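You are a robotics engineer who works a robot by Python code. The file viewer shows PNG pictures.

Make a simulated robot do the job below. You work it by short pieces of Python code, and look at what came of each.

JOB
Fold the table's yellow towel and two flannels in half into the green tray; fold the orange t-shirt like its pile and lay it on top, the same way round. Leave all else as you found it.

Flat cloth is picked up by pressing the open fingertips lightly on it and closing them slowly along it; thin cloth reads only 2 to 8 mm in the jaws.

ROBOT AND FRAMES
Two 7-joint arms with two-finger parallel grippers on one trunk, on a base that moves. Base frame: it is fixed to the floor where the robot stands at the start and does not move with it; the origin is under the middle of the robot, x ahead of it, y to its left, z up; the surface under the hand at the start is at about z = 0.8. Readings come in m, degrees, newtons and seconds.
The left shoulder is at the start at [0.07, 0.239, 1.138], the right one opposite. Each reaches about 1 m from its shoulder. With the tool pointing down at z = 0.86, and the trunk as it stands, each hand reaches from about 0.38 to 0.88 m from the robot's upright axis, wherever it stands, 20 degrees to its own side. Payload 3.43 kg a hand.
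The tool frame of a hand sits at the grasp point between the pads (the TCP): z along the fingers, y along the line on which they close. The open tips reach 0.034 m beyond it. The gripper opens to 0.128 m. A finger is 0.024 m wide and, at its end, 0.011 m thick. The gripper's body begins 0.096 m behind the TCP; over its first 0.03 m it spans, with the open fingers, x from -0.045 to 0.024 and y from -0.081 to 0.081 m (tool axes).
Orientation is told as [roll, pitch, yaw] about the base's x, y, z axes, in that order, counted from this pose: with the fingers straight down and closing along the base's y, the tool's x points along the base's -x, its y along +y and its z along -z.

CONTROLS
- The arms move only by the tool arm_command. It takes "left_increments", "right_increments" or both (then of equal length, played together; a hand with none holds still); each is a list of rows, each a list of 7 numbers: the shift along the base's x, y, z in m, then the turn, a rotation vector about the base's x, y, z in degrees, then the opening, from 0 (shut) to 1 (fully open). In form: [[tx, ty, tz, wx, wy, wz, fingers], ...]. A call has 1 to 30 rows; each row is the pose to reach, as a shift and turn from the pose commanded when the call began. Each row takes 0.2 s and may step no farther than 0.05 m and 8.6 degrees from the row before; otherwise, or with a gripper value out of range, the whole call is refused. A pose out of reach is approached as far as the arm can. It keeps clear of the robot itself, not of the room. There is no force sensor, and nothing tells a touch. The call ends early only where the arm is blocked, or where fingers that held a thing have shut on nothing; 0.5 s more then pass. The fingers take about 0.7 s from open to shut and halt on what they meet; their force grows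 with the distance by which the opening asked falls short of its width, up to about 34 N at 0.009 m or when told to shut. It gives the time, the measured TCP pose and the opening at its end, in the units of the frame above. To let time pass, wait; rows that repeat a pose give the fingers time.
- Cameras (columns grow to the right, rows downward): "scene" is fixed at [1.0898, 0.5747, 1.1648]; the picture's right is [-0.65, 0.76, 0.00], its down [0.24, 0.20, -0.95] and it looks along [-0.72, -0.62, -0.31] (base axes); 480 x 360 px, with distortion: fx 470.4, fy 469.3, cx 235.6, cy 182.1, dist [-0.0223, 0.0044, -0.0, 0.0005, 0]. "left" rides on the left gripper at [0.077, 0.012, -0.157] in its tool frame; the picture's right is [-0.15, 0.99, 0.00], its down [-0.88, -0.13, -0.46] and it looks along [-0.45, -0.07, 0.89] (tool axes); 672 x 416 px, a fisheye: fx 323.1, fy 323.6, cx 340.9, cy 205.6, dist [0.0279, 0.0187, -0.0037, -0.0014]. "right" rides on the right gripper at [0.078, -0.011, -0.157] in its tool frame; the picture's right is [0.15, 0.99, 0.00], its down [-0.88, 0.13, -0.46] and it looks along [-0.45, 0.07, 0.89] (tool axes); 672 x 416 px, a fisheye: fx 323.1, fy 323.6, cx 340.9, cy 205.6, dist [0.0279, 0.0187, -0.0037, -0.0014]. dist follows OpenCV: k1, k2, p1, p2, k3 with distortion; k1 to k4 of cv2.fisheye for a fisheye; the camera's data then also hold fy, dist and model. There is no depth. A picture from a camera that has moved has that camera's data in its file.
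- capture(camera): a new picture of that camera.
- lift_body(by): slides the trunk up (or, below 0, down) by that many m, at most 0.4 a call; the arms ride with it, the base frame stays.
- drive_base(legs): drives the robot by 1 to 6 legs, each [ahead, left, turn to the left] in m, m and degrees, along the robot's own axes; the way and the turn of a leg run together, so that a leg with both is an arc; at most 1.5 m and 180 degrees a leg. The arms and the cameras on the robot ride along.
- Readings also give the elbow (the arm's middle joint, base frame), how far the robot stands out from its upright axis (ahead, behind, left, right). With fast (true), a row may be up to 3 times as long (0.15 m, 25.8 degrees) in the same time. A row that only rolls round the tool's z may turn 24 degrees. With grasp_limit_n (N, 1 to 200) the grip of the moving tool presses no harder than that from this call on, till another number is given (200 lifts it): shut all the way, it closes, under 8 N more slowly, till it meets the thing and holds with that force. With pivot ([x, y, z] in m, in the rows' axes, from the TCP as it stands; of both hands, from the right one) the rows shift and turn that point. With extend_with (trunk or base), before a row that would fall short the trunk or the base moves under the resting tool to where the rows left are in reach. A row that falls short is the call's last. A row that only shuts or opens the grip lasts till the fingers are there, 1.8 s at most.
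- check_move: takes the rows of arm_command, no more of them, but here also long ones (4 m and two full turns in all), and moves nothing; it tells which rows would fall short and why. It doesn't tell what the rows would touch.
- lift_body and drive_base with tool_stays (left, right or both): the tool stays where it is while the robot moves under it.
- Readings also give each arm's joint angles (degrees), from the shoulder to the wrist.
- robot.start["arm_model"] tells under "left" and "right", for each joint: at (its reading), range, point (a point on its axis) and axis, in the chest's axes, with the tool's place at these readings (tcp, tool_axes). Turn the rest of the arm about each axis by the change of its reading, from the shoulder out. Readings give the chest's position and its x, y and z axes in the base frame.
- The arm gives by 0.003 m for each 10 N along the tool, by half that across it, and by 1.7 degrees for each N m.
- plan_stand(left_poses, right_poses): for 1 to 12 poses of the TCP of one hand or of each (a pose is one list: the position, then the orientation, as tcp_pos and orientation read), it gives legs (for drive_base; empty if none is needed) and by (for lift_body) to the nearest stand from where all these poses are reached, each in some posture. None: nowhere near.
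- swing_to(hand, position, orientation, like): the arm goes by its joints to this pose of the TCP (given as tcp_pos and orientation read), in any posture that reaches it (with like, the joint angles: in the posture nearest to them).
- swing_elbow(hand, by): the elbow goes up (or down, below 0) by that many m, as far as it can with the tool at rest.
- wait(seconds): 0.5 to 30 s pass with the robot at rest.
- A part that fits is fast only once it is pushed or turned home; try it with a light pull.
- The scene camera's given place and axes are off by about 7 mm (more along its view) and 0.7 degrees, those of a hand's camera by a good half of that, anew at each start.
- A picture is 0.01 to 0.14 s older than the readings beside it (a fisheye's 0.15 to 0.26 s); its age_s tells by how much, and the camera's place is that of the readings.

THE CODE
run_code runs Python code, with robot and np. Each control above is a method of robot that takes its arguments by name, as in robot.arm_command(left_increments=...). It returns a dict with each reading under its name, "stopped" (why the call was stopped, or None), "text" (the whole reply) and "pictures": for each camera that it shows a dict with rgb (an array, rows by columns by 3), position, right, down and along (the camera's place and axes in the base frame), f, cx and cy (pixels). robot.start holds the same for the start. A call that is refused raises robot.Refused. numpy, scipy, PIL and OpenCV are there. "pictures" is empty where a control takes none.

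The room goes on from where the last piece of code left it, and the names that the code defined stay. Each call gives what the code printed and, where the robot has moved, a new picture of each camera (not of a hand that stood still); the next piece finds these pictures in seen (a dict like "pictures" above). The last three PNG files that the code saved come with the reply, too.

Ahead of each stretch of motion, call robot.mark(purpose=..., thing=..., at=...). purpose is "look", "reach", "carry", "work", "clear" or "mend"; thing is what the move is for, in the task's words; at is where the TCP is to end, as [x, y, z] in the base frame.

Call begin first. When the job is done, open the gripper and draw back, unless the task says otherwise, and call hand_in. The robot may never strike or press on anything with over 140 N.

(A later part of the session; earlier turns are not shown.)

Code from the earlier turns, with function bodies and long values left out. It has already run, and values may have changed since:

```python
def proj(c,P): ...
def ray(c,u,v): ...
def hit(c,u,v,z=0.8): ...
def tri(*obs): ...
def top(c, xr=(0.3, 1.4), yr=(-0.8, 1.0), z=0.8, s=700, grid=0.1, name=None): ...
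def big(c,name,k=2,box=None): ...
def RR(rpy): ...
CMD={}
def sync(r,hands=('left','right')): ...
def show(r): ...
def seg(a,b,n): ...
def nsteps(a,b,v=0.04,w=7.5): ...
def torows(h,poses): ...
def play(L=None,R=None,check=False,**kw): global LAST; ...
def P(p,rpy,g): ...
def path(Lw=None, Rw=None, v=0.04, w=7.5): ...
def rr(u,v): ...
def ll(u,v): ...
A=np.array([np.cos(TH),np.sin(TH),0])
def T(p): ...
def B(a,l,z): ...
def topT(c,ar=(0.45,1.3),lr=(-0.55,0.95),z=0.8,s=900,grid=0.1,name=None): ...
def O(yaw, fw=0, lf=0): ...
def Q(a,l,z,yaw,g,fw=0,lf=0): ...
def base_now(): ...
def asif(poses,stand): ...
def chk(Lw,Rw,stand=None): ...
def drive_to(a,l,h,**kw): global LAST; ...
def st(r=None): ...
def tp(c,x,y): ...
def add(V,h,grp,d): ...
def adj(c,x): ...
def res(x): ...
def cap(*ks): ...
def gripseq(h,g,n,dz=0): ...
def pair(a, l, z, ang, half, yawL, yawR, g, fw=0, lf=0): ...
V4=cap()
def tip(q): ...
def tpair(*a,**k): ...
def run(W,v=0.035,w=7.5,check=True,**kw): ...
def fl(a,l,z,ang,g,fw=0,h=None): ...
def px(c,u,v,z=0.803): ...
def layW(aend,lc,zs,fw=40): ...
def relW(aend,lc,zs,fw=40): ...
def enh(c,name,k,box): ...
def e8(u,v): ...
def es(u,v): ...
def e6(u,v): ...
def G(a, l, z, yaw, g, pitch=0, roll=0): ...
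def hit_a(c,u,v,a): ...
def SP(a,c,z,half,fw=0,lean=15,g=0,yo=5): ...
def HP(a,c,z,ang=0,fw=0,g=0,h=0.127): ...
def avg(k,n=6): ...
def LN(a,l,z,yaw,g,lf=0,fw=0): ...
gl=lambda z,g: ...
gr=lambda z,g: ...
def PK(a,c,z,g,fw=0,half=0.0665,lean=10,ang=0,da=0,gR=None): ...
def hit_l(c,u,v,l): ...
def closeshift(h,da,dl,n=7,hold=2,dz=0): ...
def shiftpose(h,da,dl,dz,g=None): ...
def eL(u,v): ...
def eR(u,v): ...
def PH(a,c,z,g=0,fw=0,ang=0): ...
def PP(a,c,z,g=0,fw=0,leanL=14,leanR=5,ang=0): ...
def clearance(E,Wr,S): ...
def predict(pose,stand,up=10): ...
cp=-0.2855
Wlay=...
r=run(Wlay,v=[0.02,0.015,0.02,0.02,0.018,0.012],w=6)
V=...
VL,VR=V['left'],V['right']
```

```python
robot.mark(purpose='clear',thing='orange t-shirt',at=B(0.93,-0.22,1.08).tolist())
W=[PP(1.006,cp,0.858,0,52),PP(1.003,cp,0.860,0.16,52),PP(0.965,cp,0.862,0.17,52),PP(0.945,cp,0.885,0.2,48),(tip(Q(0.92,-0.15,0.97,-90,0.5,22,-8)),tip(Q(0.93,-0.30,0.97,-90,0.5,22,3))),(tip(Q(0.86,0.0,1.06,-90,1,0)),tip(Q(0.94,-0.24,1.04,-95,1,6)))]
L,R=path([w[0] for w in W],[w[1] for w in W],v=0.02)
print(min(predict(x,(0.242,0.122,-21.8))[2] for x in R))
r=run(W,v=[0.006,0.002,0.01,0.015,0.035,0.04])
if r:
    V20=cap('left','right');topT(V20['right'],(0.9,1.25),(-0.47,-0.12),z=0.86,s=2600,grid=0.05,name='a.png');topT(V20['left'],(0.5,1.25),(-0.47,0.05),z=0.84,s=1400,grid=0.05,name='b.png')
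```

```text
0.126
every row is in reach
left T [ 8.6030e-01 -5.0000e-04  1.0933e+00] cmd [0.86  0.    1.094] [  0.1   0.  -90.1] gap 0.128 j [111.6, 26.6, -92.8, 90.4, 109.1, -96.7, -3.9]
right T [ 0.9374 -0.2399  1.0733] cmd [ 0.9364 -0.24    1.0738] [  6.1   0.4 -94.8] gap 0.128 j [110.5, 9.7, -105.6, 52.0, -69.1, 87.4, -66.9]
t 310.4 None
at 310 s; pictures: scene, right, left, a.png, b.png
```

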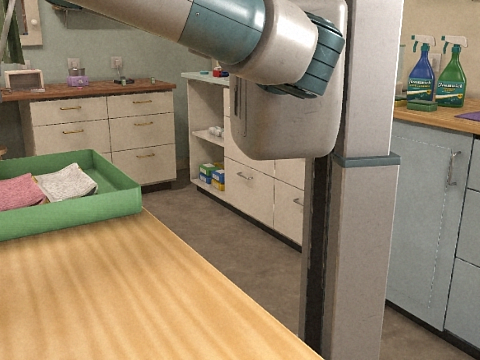

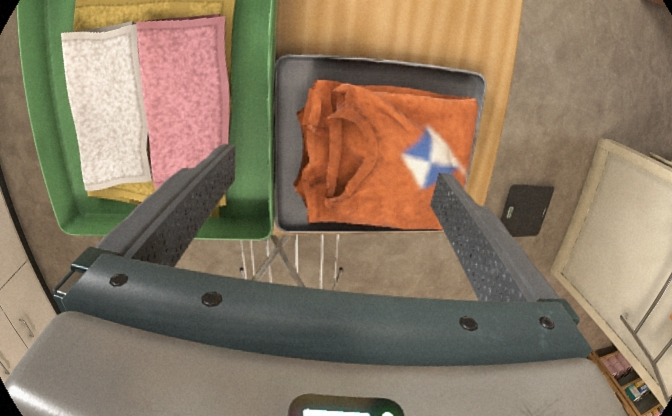

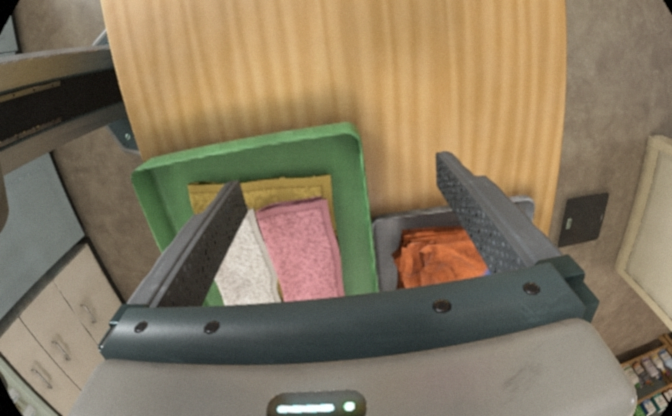

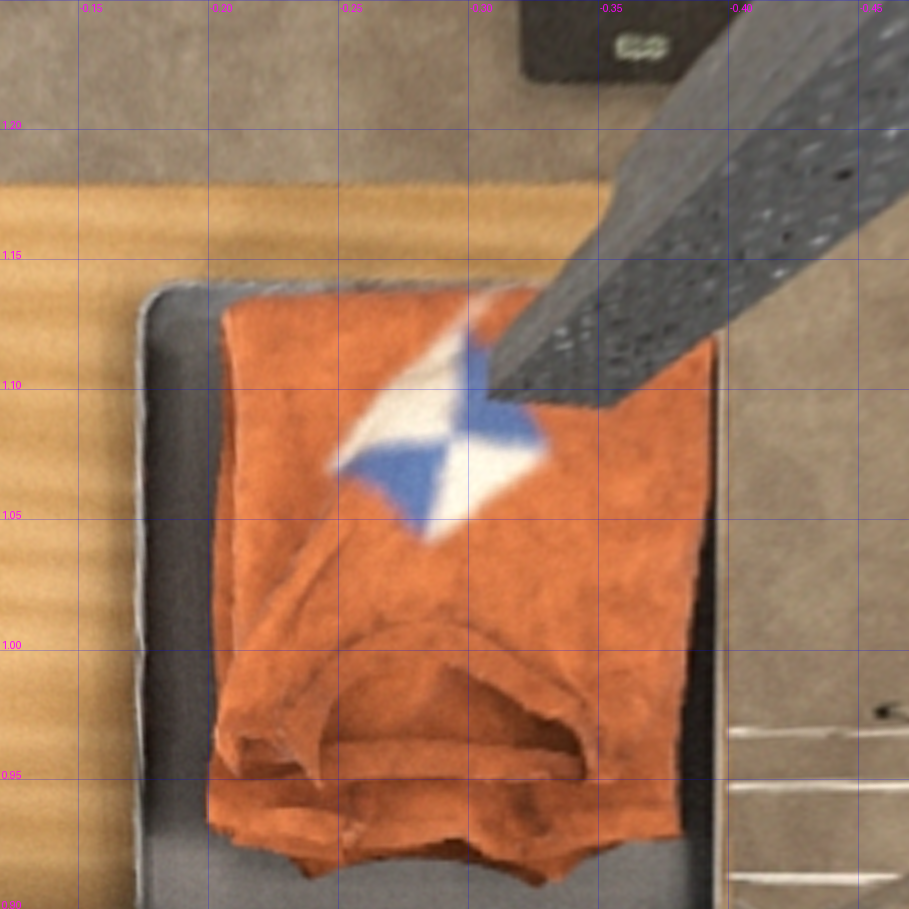

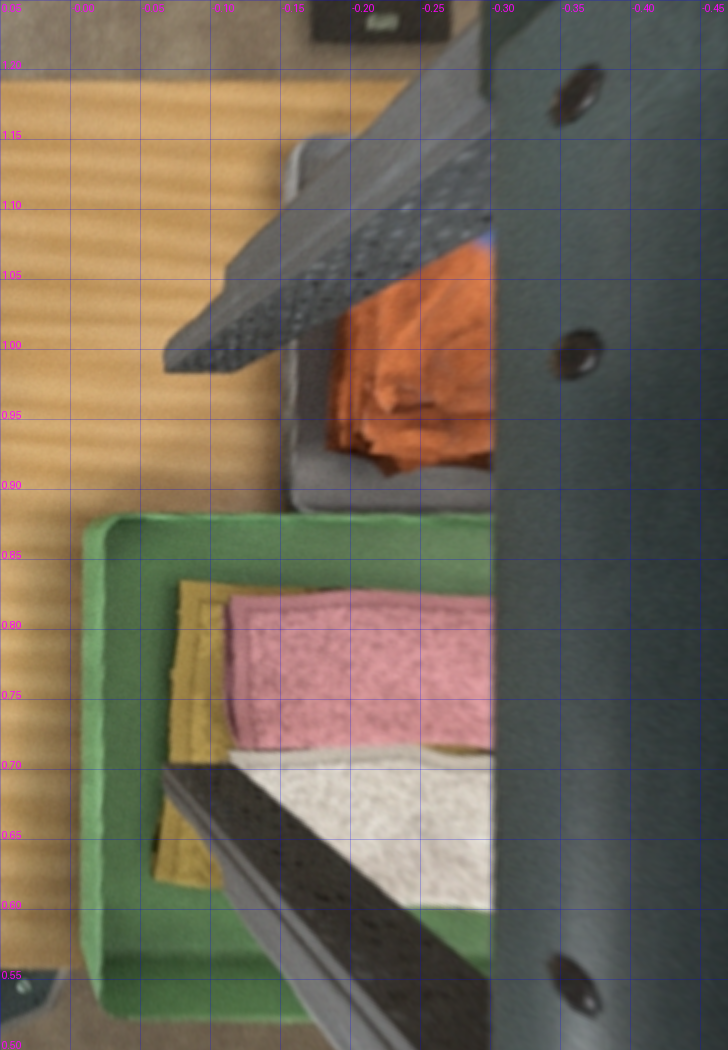

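```python
ra=avg('right')
topT(ra,(0.84,1.24),(-0.46,-0.12),z=0.82,s=2500,grid=0.02,name='a.png');topT(V4['right'],(0.84,1.24),(-0.46,-0.12),z=0.82,s=2500,grid=0.02,name='b.png')
enh(ra,'c.png',5,(262,45,500,245))
print('grey NL rim',T(tri((ra,279,60),(V20['left'],374,222))[0]),'far L',T(tri((ra,483,76),(V20['left'],531,200))[0]))
print('V4 grey',T(tri((V4['right'],420,2),(V4['left'],406,151))[0]),T(tri((V4['right'],578,54),(V4['left'],558,139))[0]),T(tri((V4['right'],390,158),(V4['left'],410,272))[0]))
```

```text
grey NL rim [ 0.88840671 -0.18055791  0.81071342] far L [ 1.16048521 -0.17751902  0.81756676]
V4 grey [ 0.93312312 -0.17744884  0.80095691] [ 1.20945275 -0.17992869  0.8127861 ] [ 0.92942297 -0.41746846  0.80923779]
at 310 s; pictures: a.png, b.png, c.png
```

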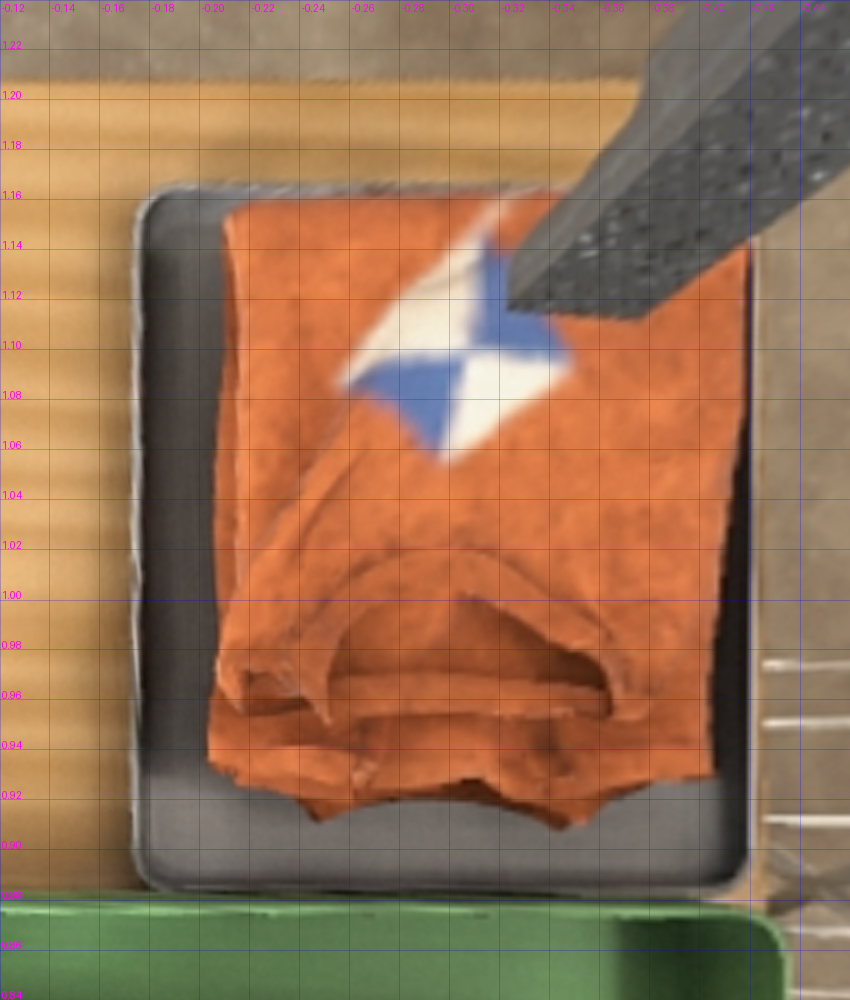

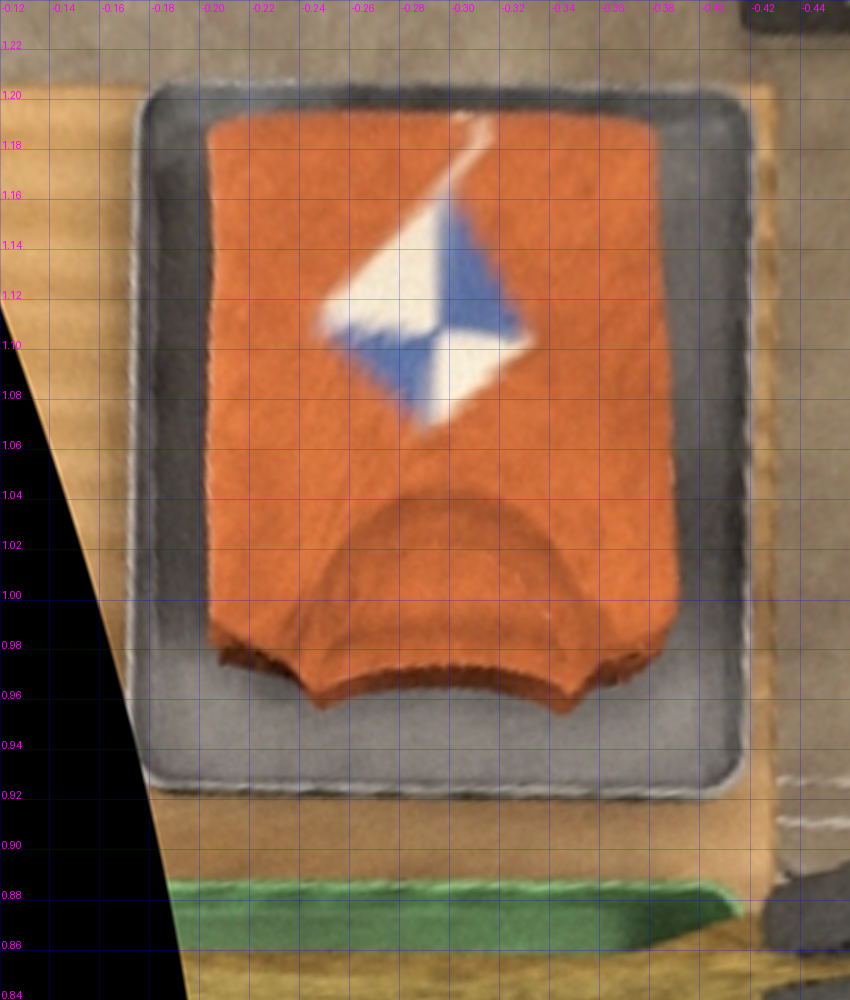

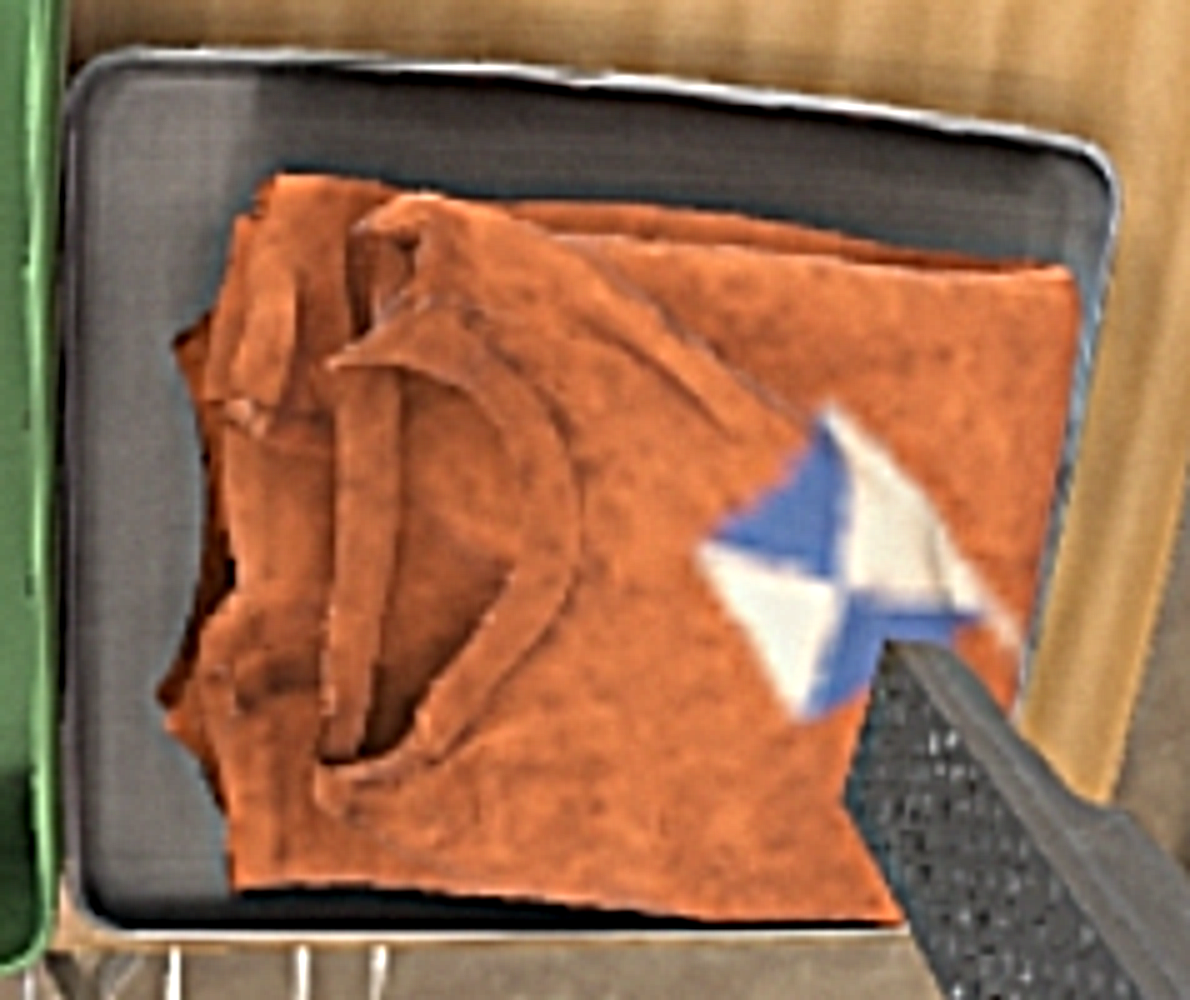

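```python
robot.mark(purpose='mend',thing='the pile of t-shirts',at=B(0.947,-0.295,0.837).tolist())
W=[(None,G(0.9065,-0.295,0.90,-180,1)),(None,G(0.9065,-0.295,0.875,-180,1))]
r=run(W,v=[0.03,0.02],w=8.4)
c=cap('right')['right'];V21=c
topT(c,(0.84,1.04),(-0.44,-0.14),z=0.806,s=3200,grid=0.02,name='a.png')
```

```text
every row is in reach
left T [ 8.6050e-01 -4.0000e-04  1.0935e+00] cmd [0.86  0.    1.094] [  0.1   0.  -90.1] gap 0.128 j [111.6, 26.7, -92.8, 90.4, 109.0, -96.7, -3.9]
right T [ 0.9069 -0.2959  0.9085] cmd [ 0.9065 -0.295   0.909 ] [-2.000e-01  1.000e-01 -1.799e+02] gap 0.128 j [102.5, 14.5, -117.8, 57.8, -66.1, 76.1, 15.4]
t 313.6 None
at 314 s; pictures: scene, right, a.png
```

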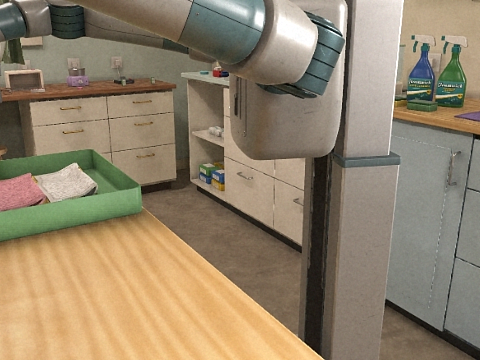

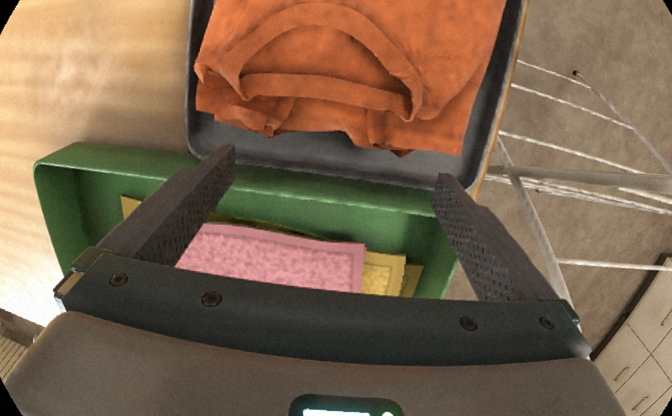

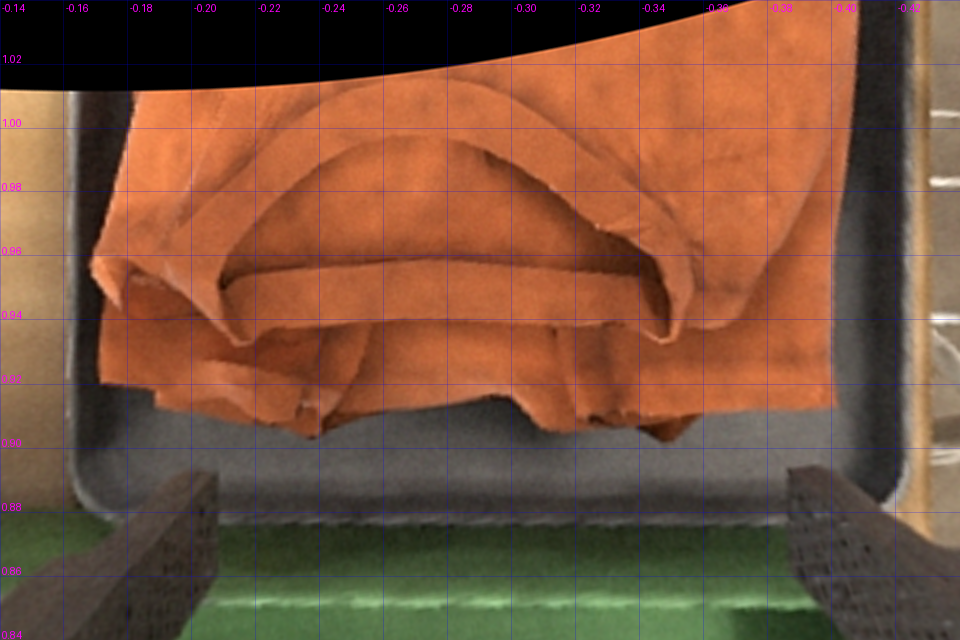

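```python
for k,o in {'neckL':((ra,327.2,117.6),(V21,245,101)),'neckR':((ra,325.2,197.6),(V21,411,121)),'hemR':((ra,308,222.6),(V21,462,155)),'hemL':((ra,317,80),(V21,195,110)),'pile neckR':((ra,293,183.6),(V21,402,157)),'front collar':((ra,377.6,141),(V21,322,2))}.items():
    p,e=tri(*o);print(k,T(p).round(3),np.round(e,4))
W=[(None,G(0.9045,-0.295,0.82,-180,1)),(None,G(0.9045,-0.295,0.803,-180,1))]
r=run(W,v=[0.02,0.006])
```

```text
neckL [ 0.946 -0.238  0.887] [0.0005 0.0005]
neckR [ 0.948 -0.331  0.888] [0.0007 0.0007]
hemR [ 0.928 -0.376  0.868] [0.0011 0.0011]
hemL [ 0.934 -0.199  0.869] [0.0005 0.0005]
pile neckR [ 0.907 -0.346  0.82 ] [0.0016 0.0016]
front collar [ 1.009 -0.27   0.857] [0.001 0.001]
every row is in reach
left T [ 8.6130e-01 -6.0000e-04  1.0928e+00] cmd [0.86  0.    1.094] [  0.    0.1 -90.1] gap 0.128 j [111.6, 26.6, -92.8, 90.3, 109.0, -96.7, -4.0]
right T [ 0.905  -0.2953  0.838 ] cmd [ 0.9045 -0.295   0.837 ] [1.0e-01 0.0e+00 1.8e+02] gap 0.128 j [97.8, 13.8, -120.7, 57.5, -67.3, 70.4, 15.9]
t 315.1 None
at 315 s; pictures: scene, right
```

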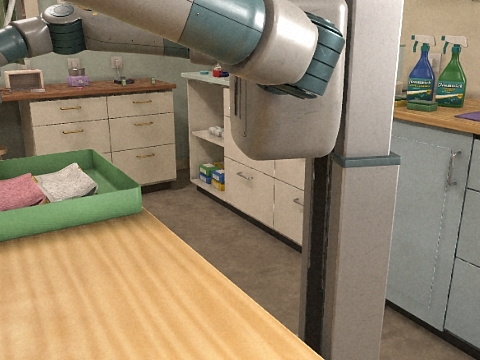

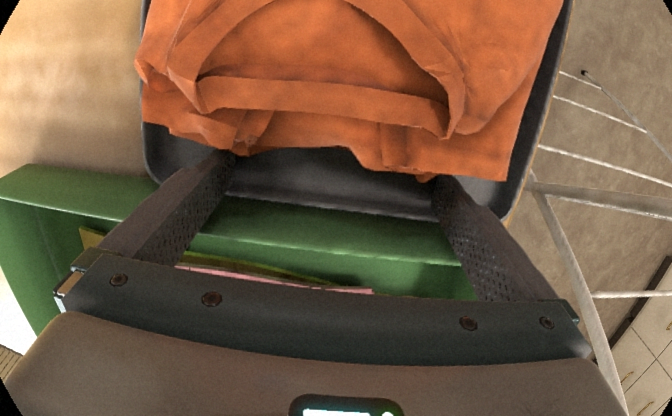

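```python
W=[(None,G(0.9045,-0.295,0.801,-180,1)),(None,G(0.9445,-0.295,0.801,-180,1))]
r=run(W,v=[0.002,0.006])
c=cap('right')['right'];topT(c,(0.84,1.08),(-0.44,-0.14),z=0.815,s=3200,grid=0.02,name='a.png')
```

```text
every row is in reach
left T [8.6040e-01 1.0000e-04 1.0936e+00] cmd [0.86  0.    1.094] [  0.1   0.  -90.1] gap 0.128 j [111.6, 26.6, -92.8, 90.3, 109.0, -96.7, -4.0]
right T [ 0.9443 -0.2954  0.838 ] cmd [ 0.9445 -0.295   0.835 ] [1.0e-01 0.0e+00 1.8e+02] gap 0.128 j [93.6, 6.5, -118.6, 39.5, -65.5, 75.3, 7.0]
t 317.1 None
at 317 s; pictures: scene, right, a.png
```

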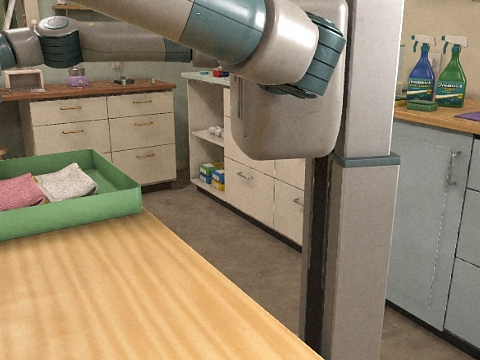

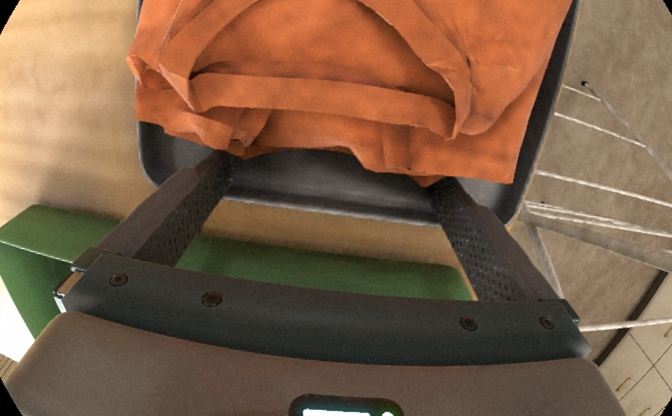

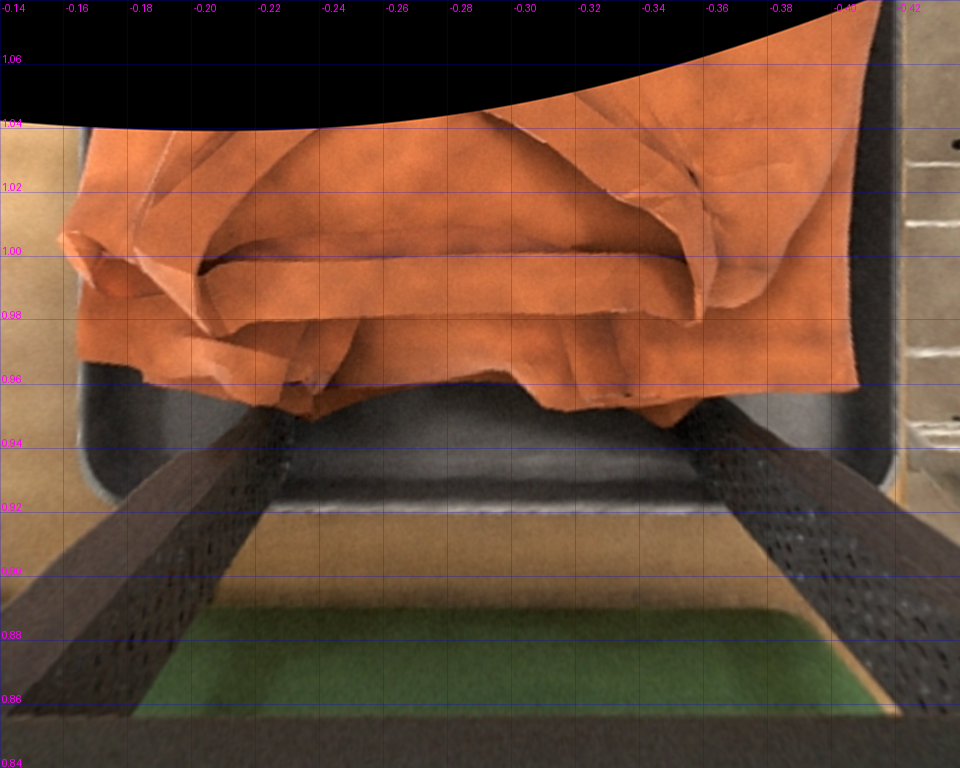

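```python
W=[(None,G(0.941,-0.295,0.84,-180,1)),(None,G(0.941,-0.293,0.905,-180,0.9)),(None,G(0.975,-0.287,0.945,-180,0.8,4))]
r=run(W,v=[0.018,0.03,0.03])
la=avg('left');V22=avg('right');enh(la,'a.png',6,(370,185,560,310));enh(V22,'b.png',3,(150,0,540,260))
```

```text
every row is in reach
left T [0.8607 0.     1.0934] cmd [0.86  0.    1.094] [  0.1   0.  -90.1] gap 0.128 j [111.6, 26.7, -92.7, 90.4, 109.1, -96.7, -3.9]
right T [ 0.9744 -0.2873  0.9789] cmd [ 0.9726 -0.287   0.9789] [  0.    3.9 180. ] gap 0.103 j [102.0, 2.9, -114.5, 31.1, -63.9, 84.3, 3.4]
t 319.7 None
at 320 s; pictures: scene, right, a.png, b.png
```

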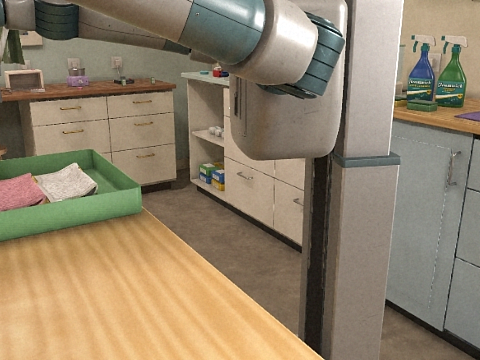

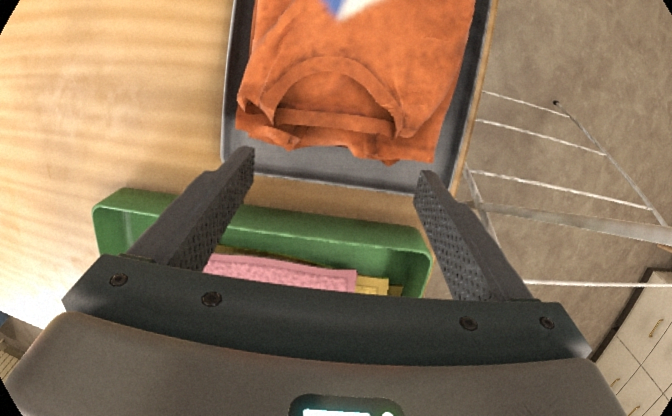

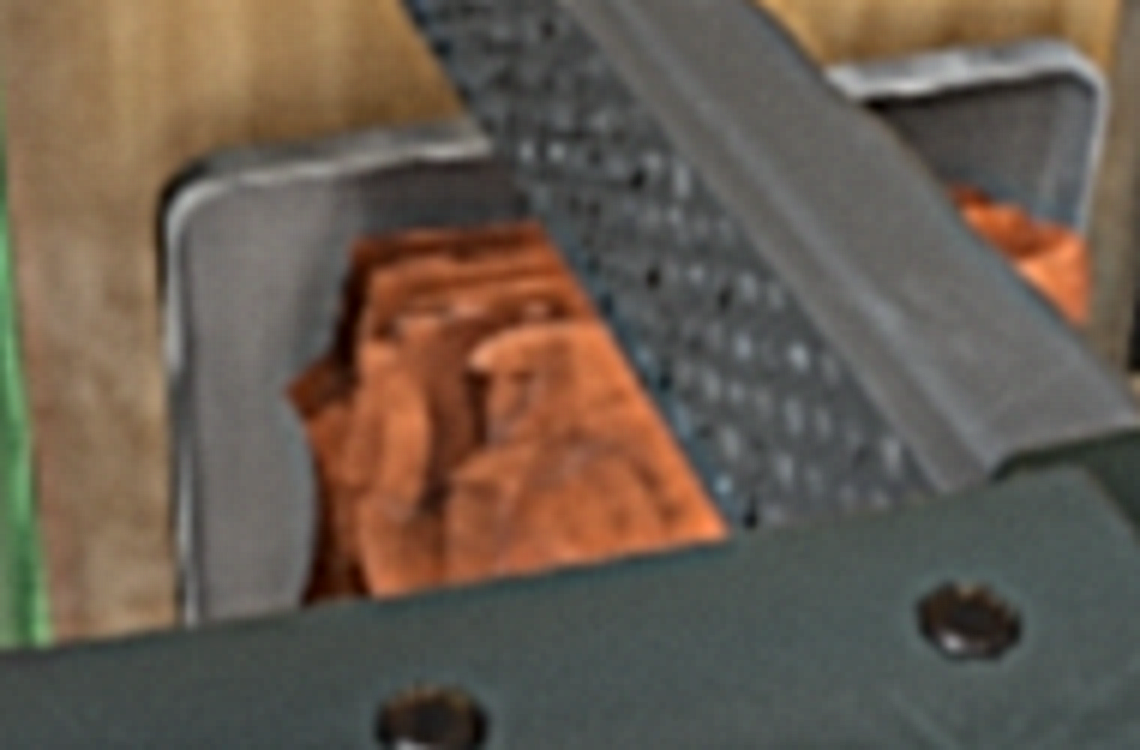

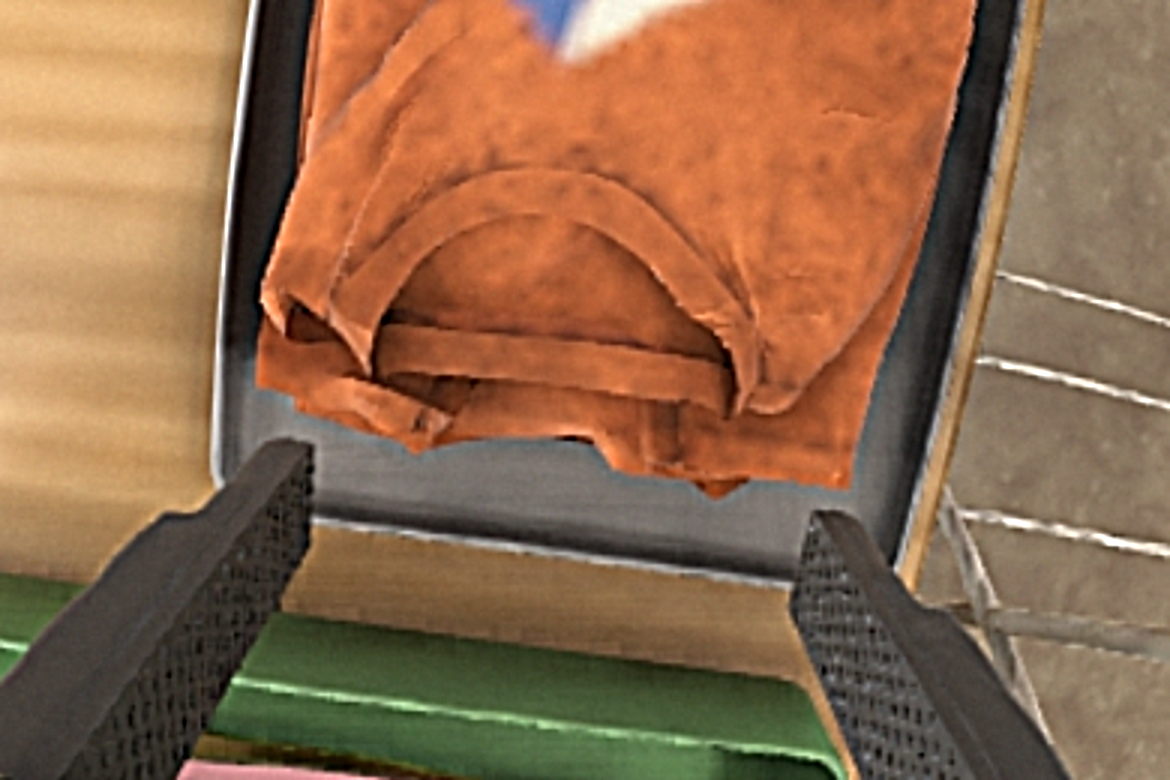

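```python
def sh(c,d): c2=dict(c);c2['position']=c['position']+d*A;return c2
ra2=sh(ra,0.039);v21=sh(V21,0.039)
def e22(u,v):return(V22,150+u/3-.33,v/3-.33)
def era(u,v):return(ra2,262+u/5-.4,45+v/5-.4)
def ela(u,v):return(la,370+u/6-.42,185+v/6-.42)
for k,o in {'kite near':(era(698,548),e22(558,62)),'neckL':(era(328,365),e22(371,372)),'neckL b':(ela(450,475),e22(371,372)),'neckR':(era(318,765),e22(735,412)),'hemR':(era(232,890),e22(850,489)),'hemL':(era(277,177),e22(257,386)),'hemL b':(ela(385,325),e22(257,386)),'shoulderL':(ela(472,355),e22(283,335)),'pile neckL':(ela(290,388),e22(417,453)),'grey NL':(ela(175,205),e22(215,490)),'grey FL':(ela(1085,58),era(1108,158))}.items():
    p,e=tri(*o);print(k,T(p).round(3),np.round(e,4))
```

```text
kite near [ 1.072 -0.273  0.893] [0.0034 0.0034]
neckL [ 0.988 -0.236  0.886] [0.004 0.004]
neckL b [ 0.988 -0.232  0.875] [0.0007 0.0007]
neckR [ 0.989 -0.335  0.876] [0.0034 0.0034]
hemR [ 0.969 -0.379  0.859] [0.0035 0.0035]
hemL [ 0.976 -0.198  0.864] [0.0039 0.0039]
hemL b [ 0.976 -0.195  0.858] [0.0018 0.0018]
shoulderL [ 0.995 -0.203  0.865] [0.0001 0.0001]
pile neckL [ 0.955 -0.239  0.82 ] [0.0021 0.0021]
grey NL [ 0.93  -0.171  0.823] [0.0028 0.0028]
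grey FL [ 1.207 -0.178  0.807] [0.0005 0.0005]
at 320 s; pictures: none, as the robot has not moved
```

```python
robot.mark(purpose='clear',thing='orange t-shirt',at=B(0.87,-0.235,1.16).tolist())
r=run([(None,tip(Q(0.88,-0.235,1.13,-100,1,14)))],v=[0.035],w=8.4)
print(T(np.array(r['right_elbow'])))
ra3=avg('right');topT(ra3,(0.5,1.26),(-0.47,0.02),z=0.845,s=1400,grid=0.05,name='a.png');enh(ra3,'b.png',3,(0,0,480,280))
```

```text
every row is in reach
left T [ 8.6060e-01 -4.0000e-04  1.0934e+00] cmd [0.86  0.    1.094] [  0.1   0.  -90.1] gap 0.128 j [111.5, 26.7, -92.8, 90.3, 109.0, -96.7, -3.9]
right T [ 0.8729 -0.2361  1.1623] cmd [ 0.8718 -0.235   1.163 ] [ 13.7   2.5 -99.7] gap 0.128 j [121.7, 20.5, -105.2, 73.8, -67.7, 82.9, -51.0]
t 323.5 None
[ 0.50346688 -0.37084512  1.347     ]
at 323 s; pictures: scene, right, a.png, b.png
```

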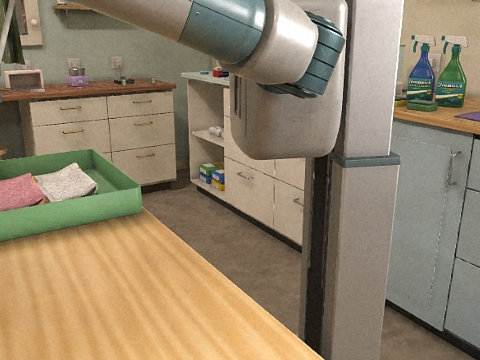

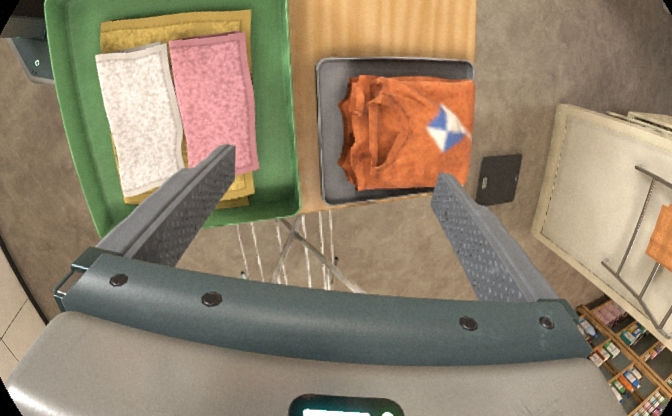

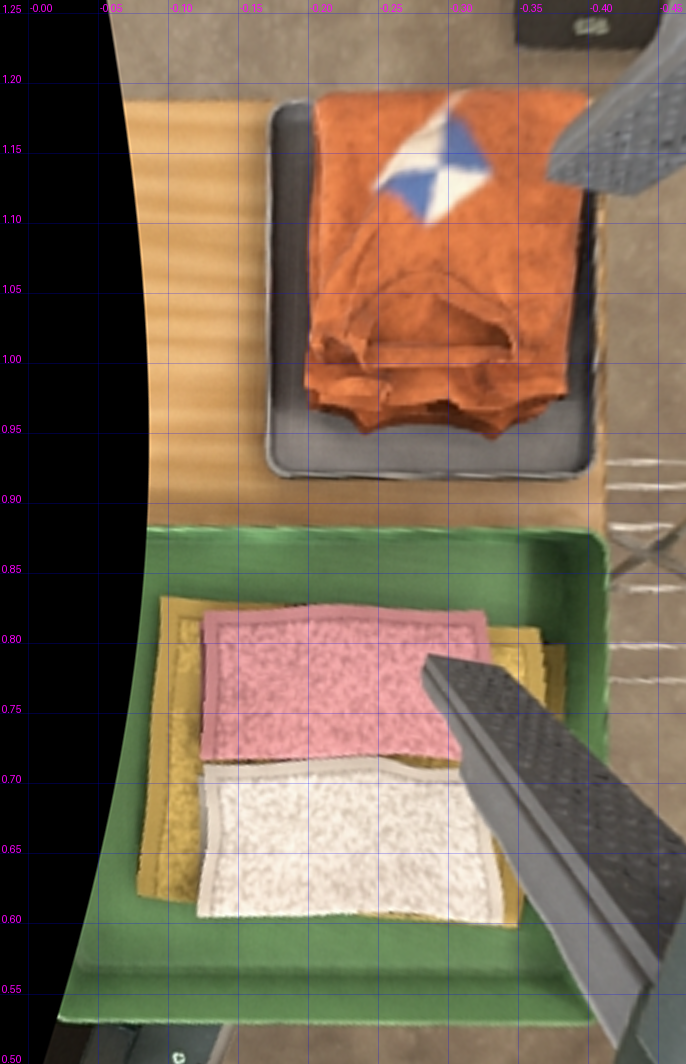

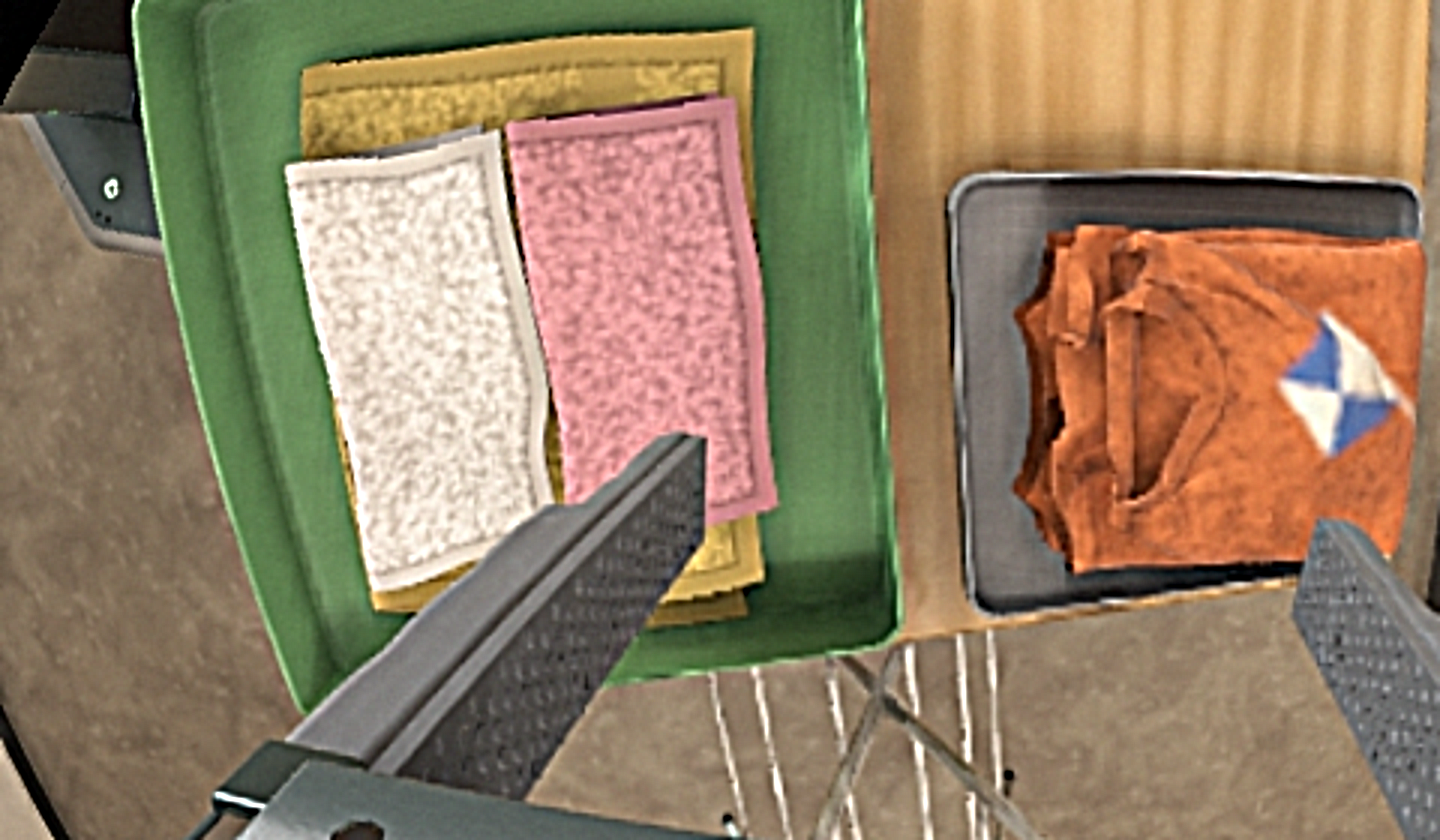

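Request:
hand_in()

```text
Handed in.
```

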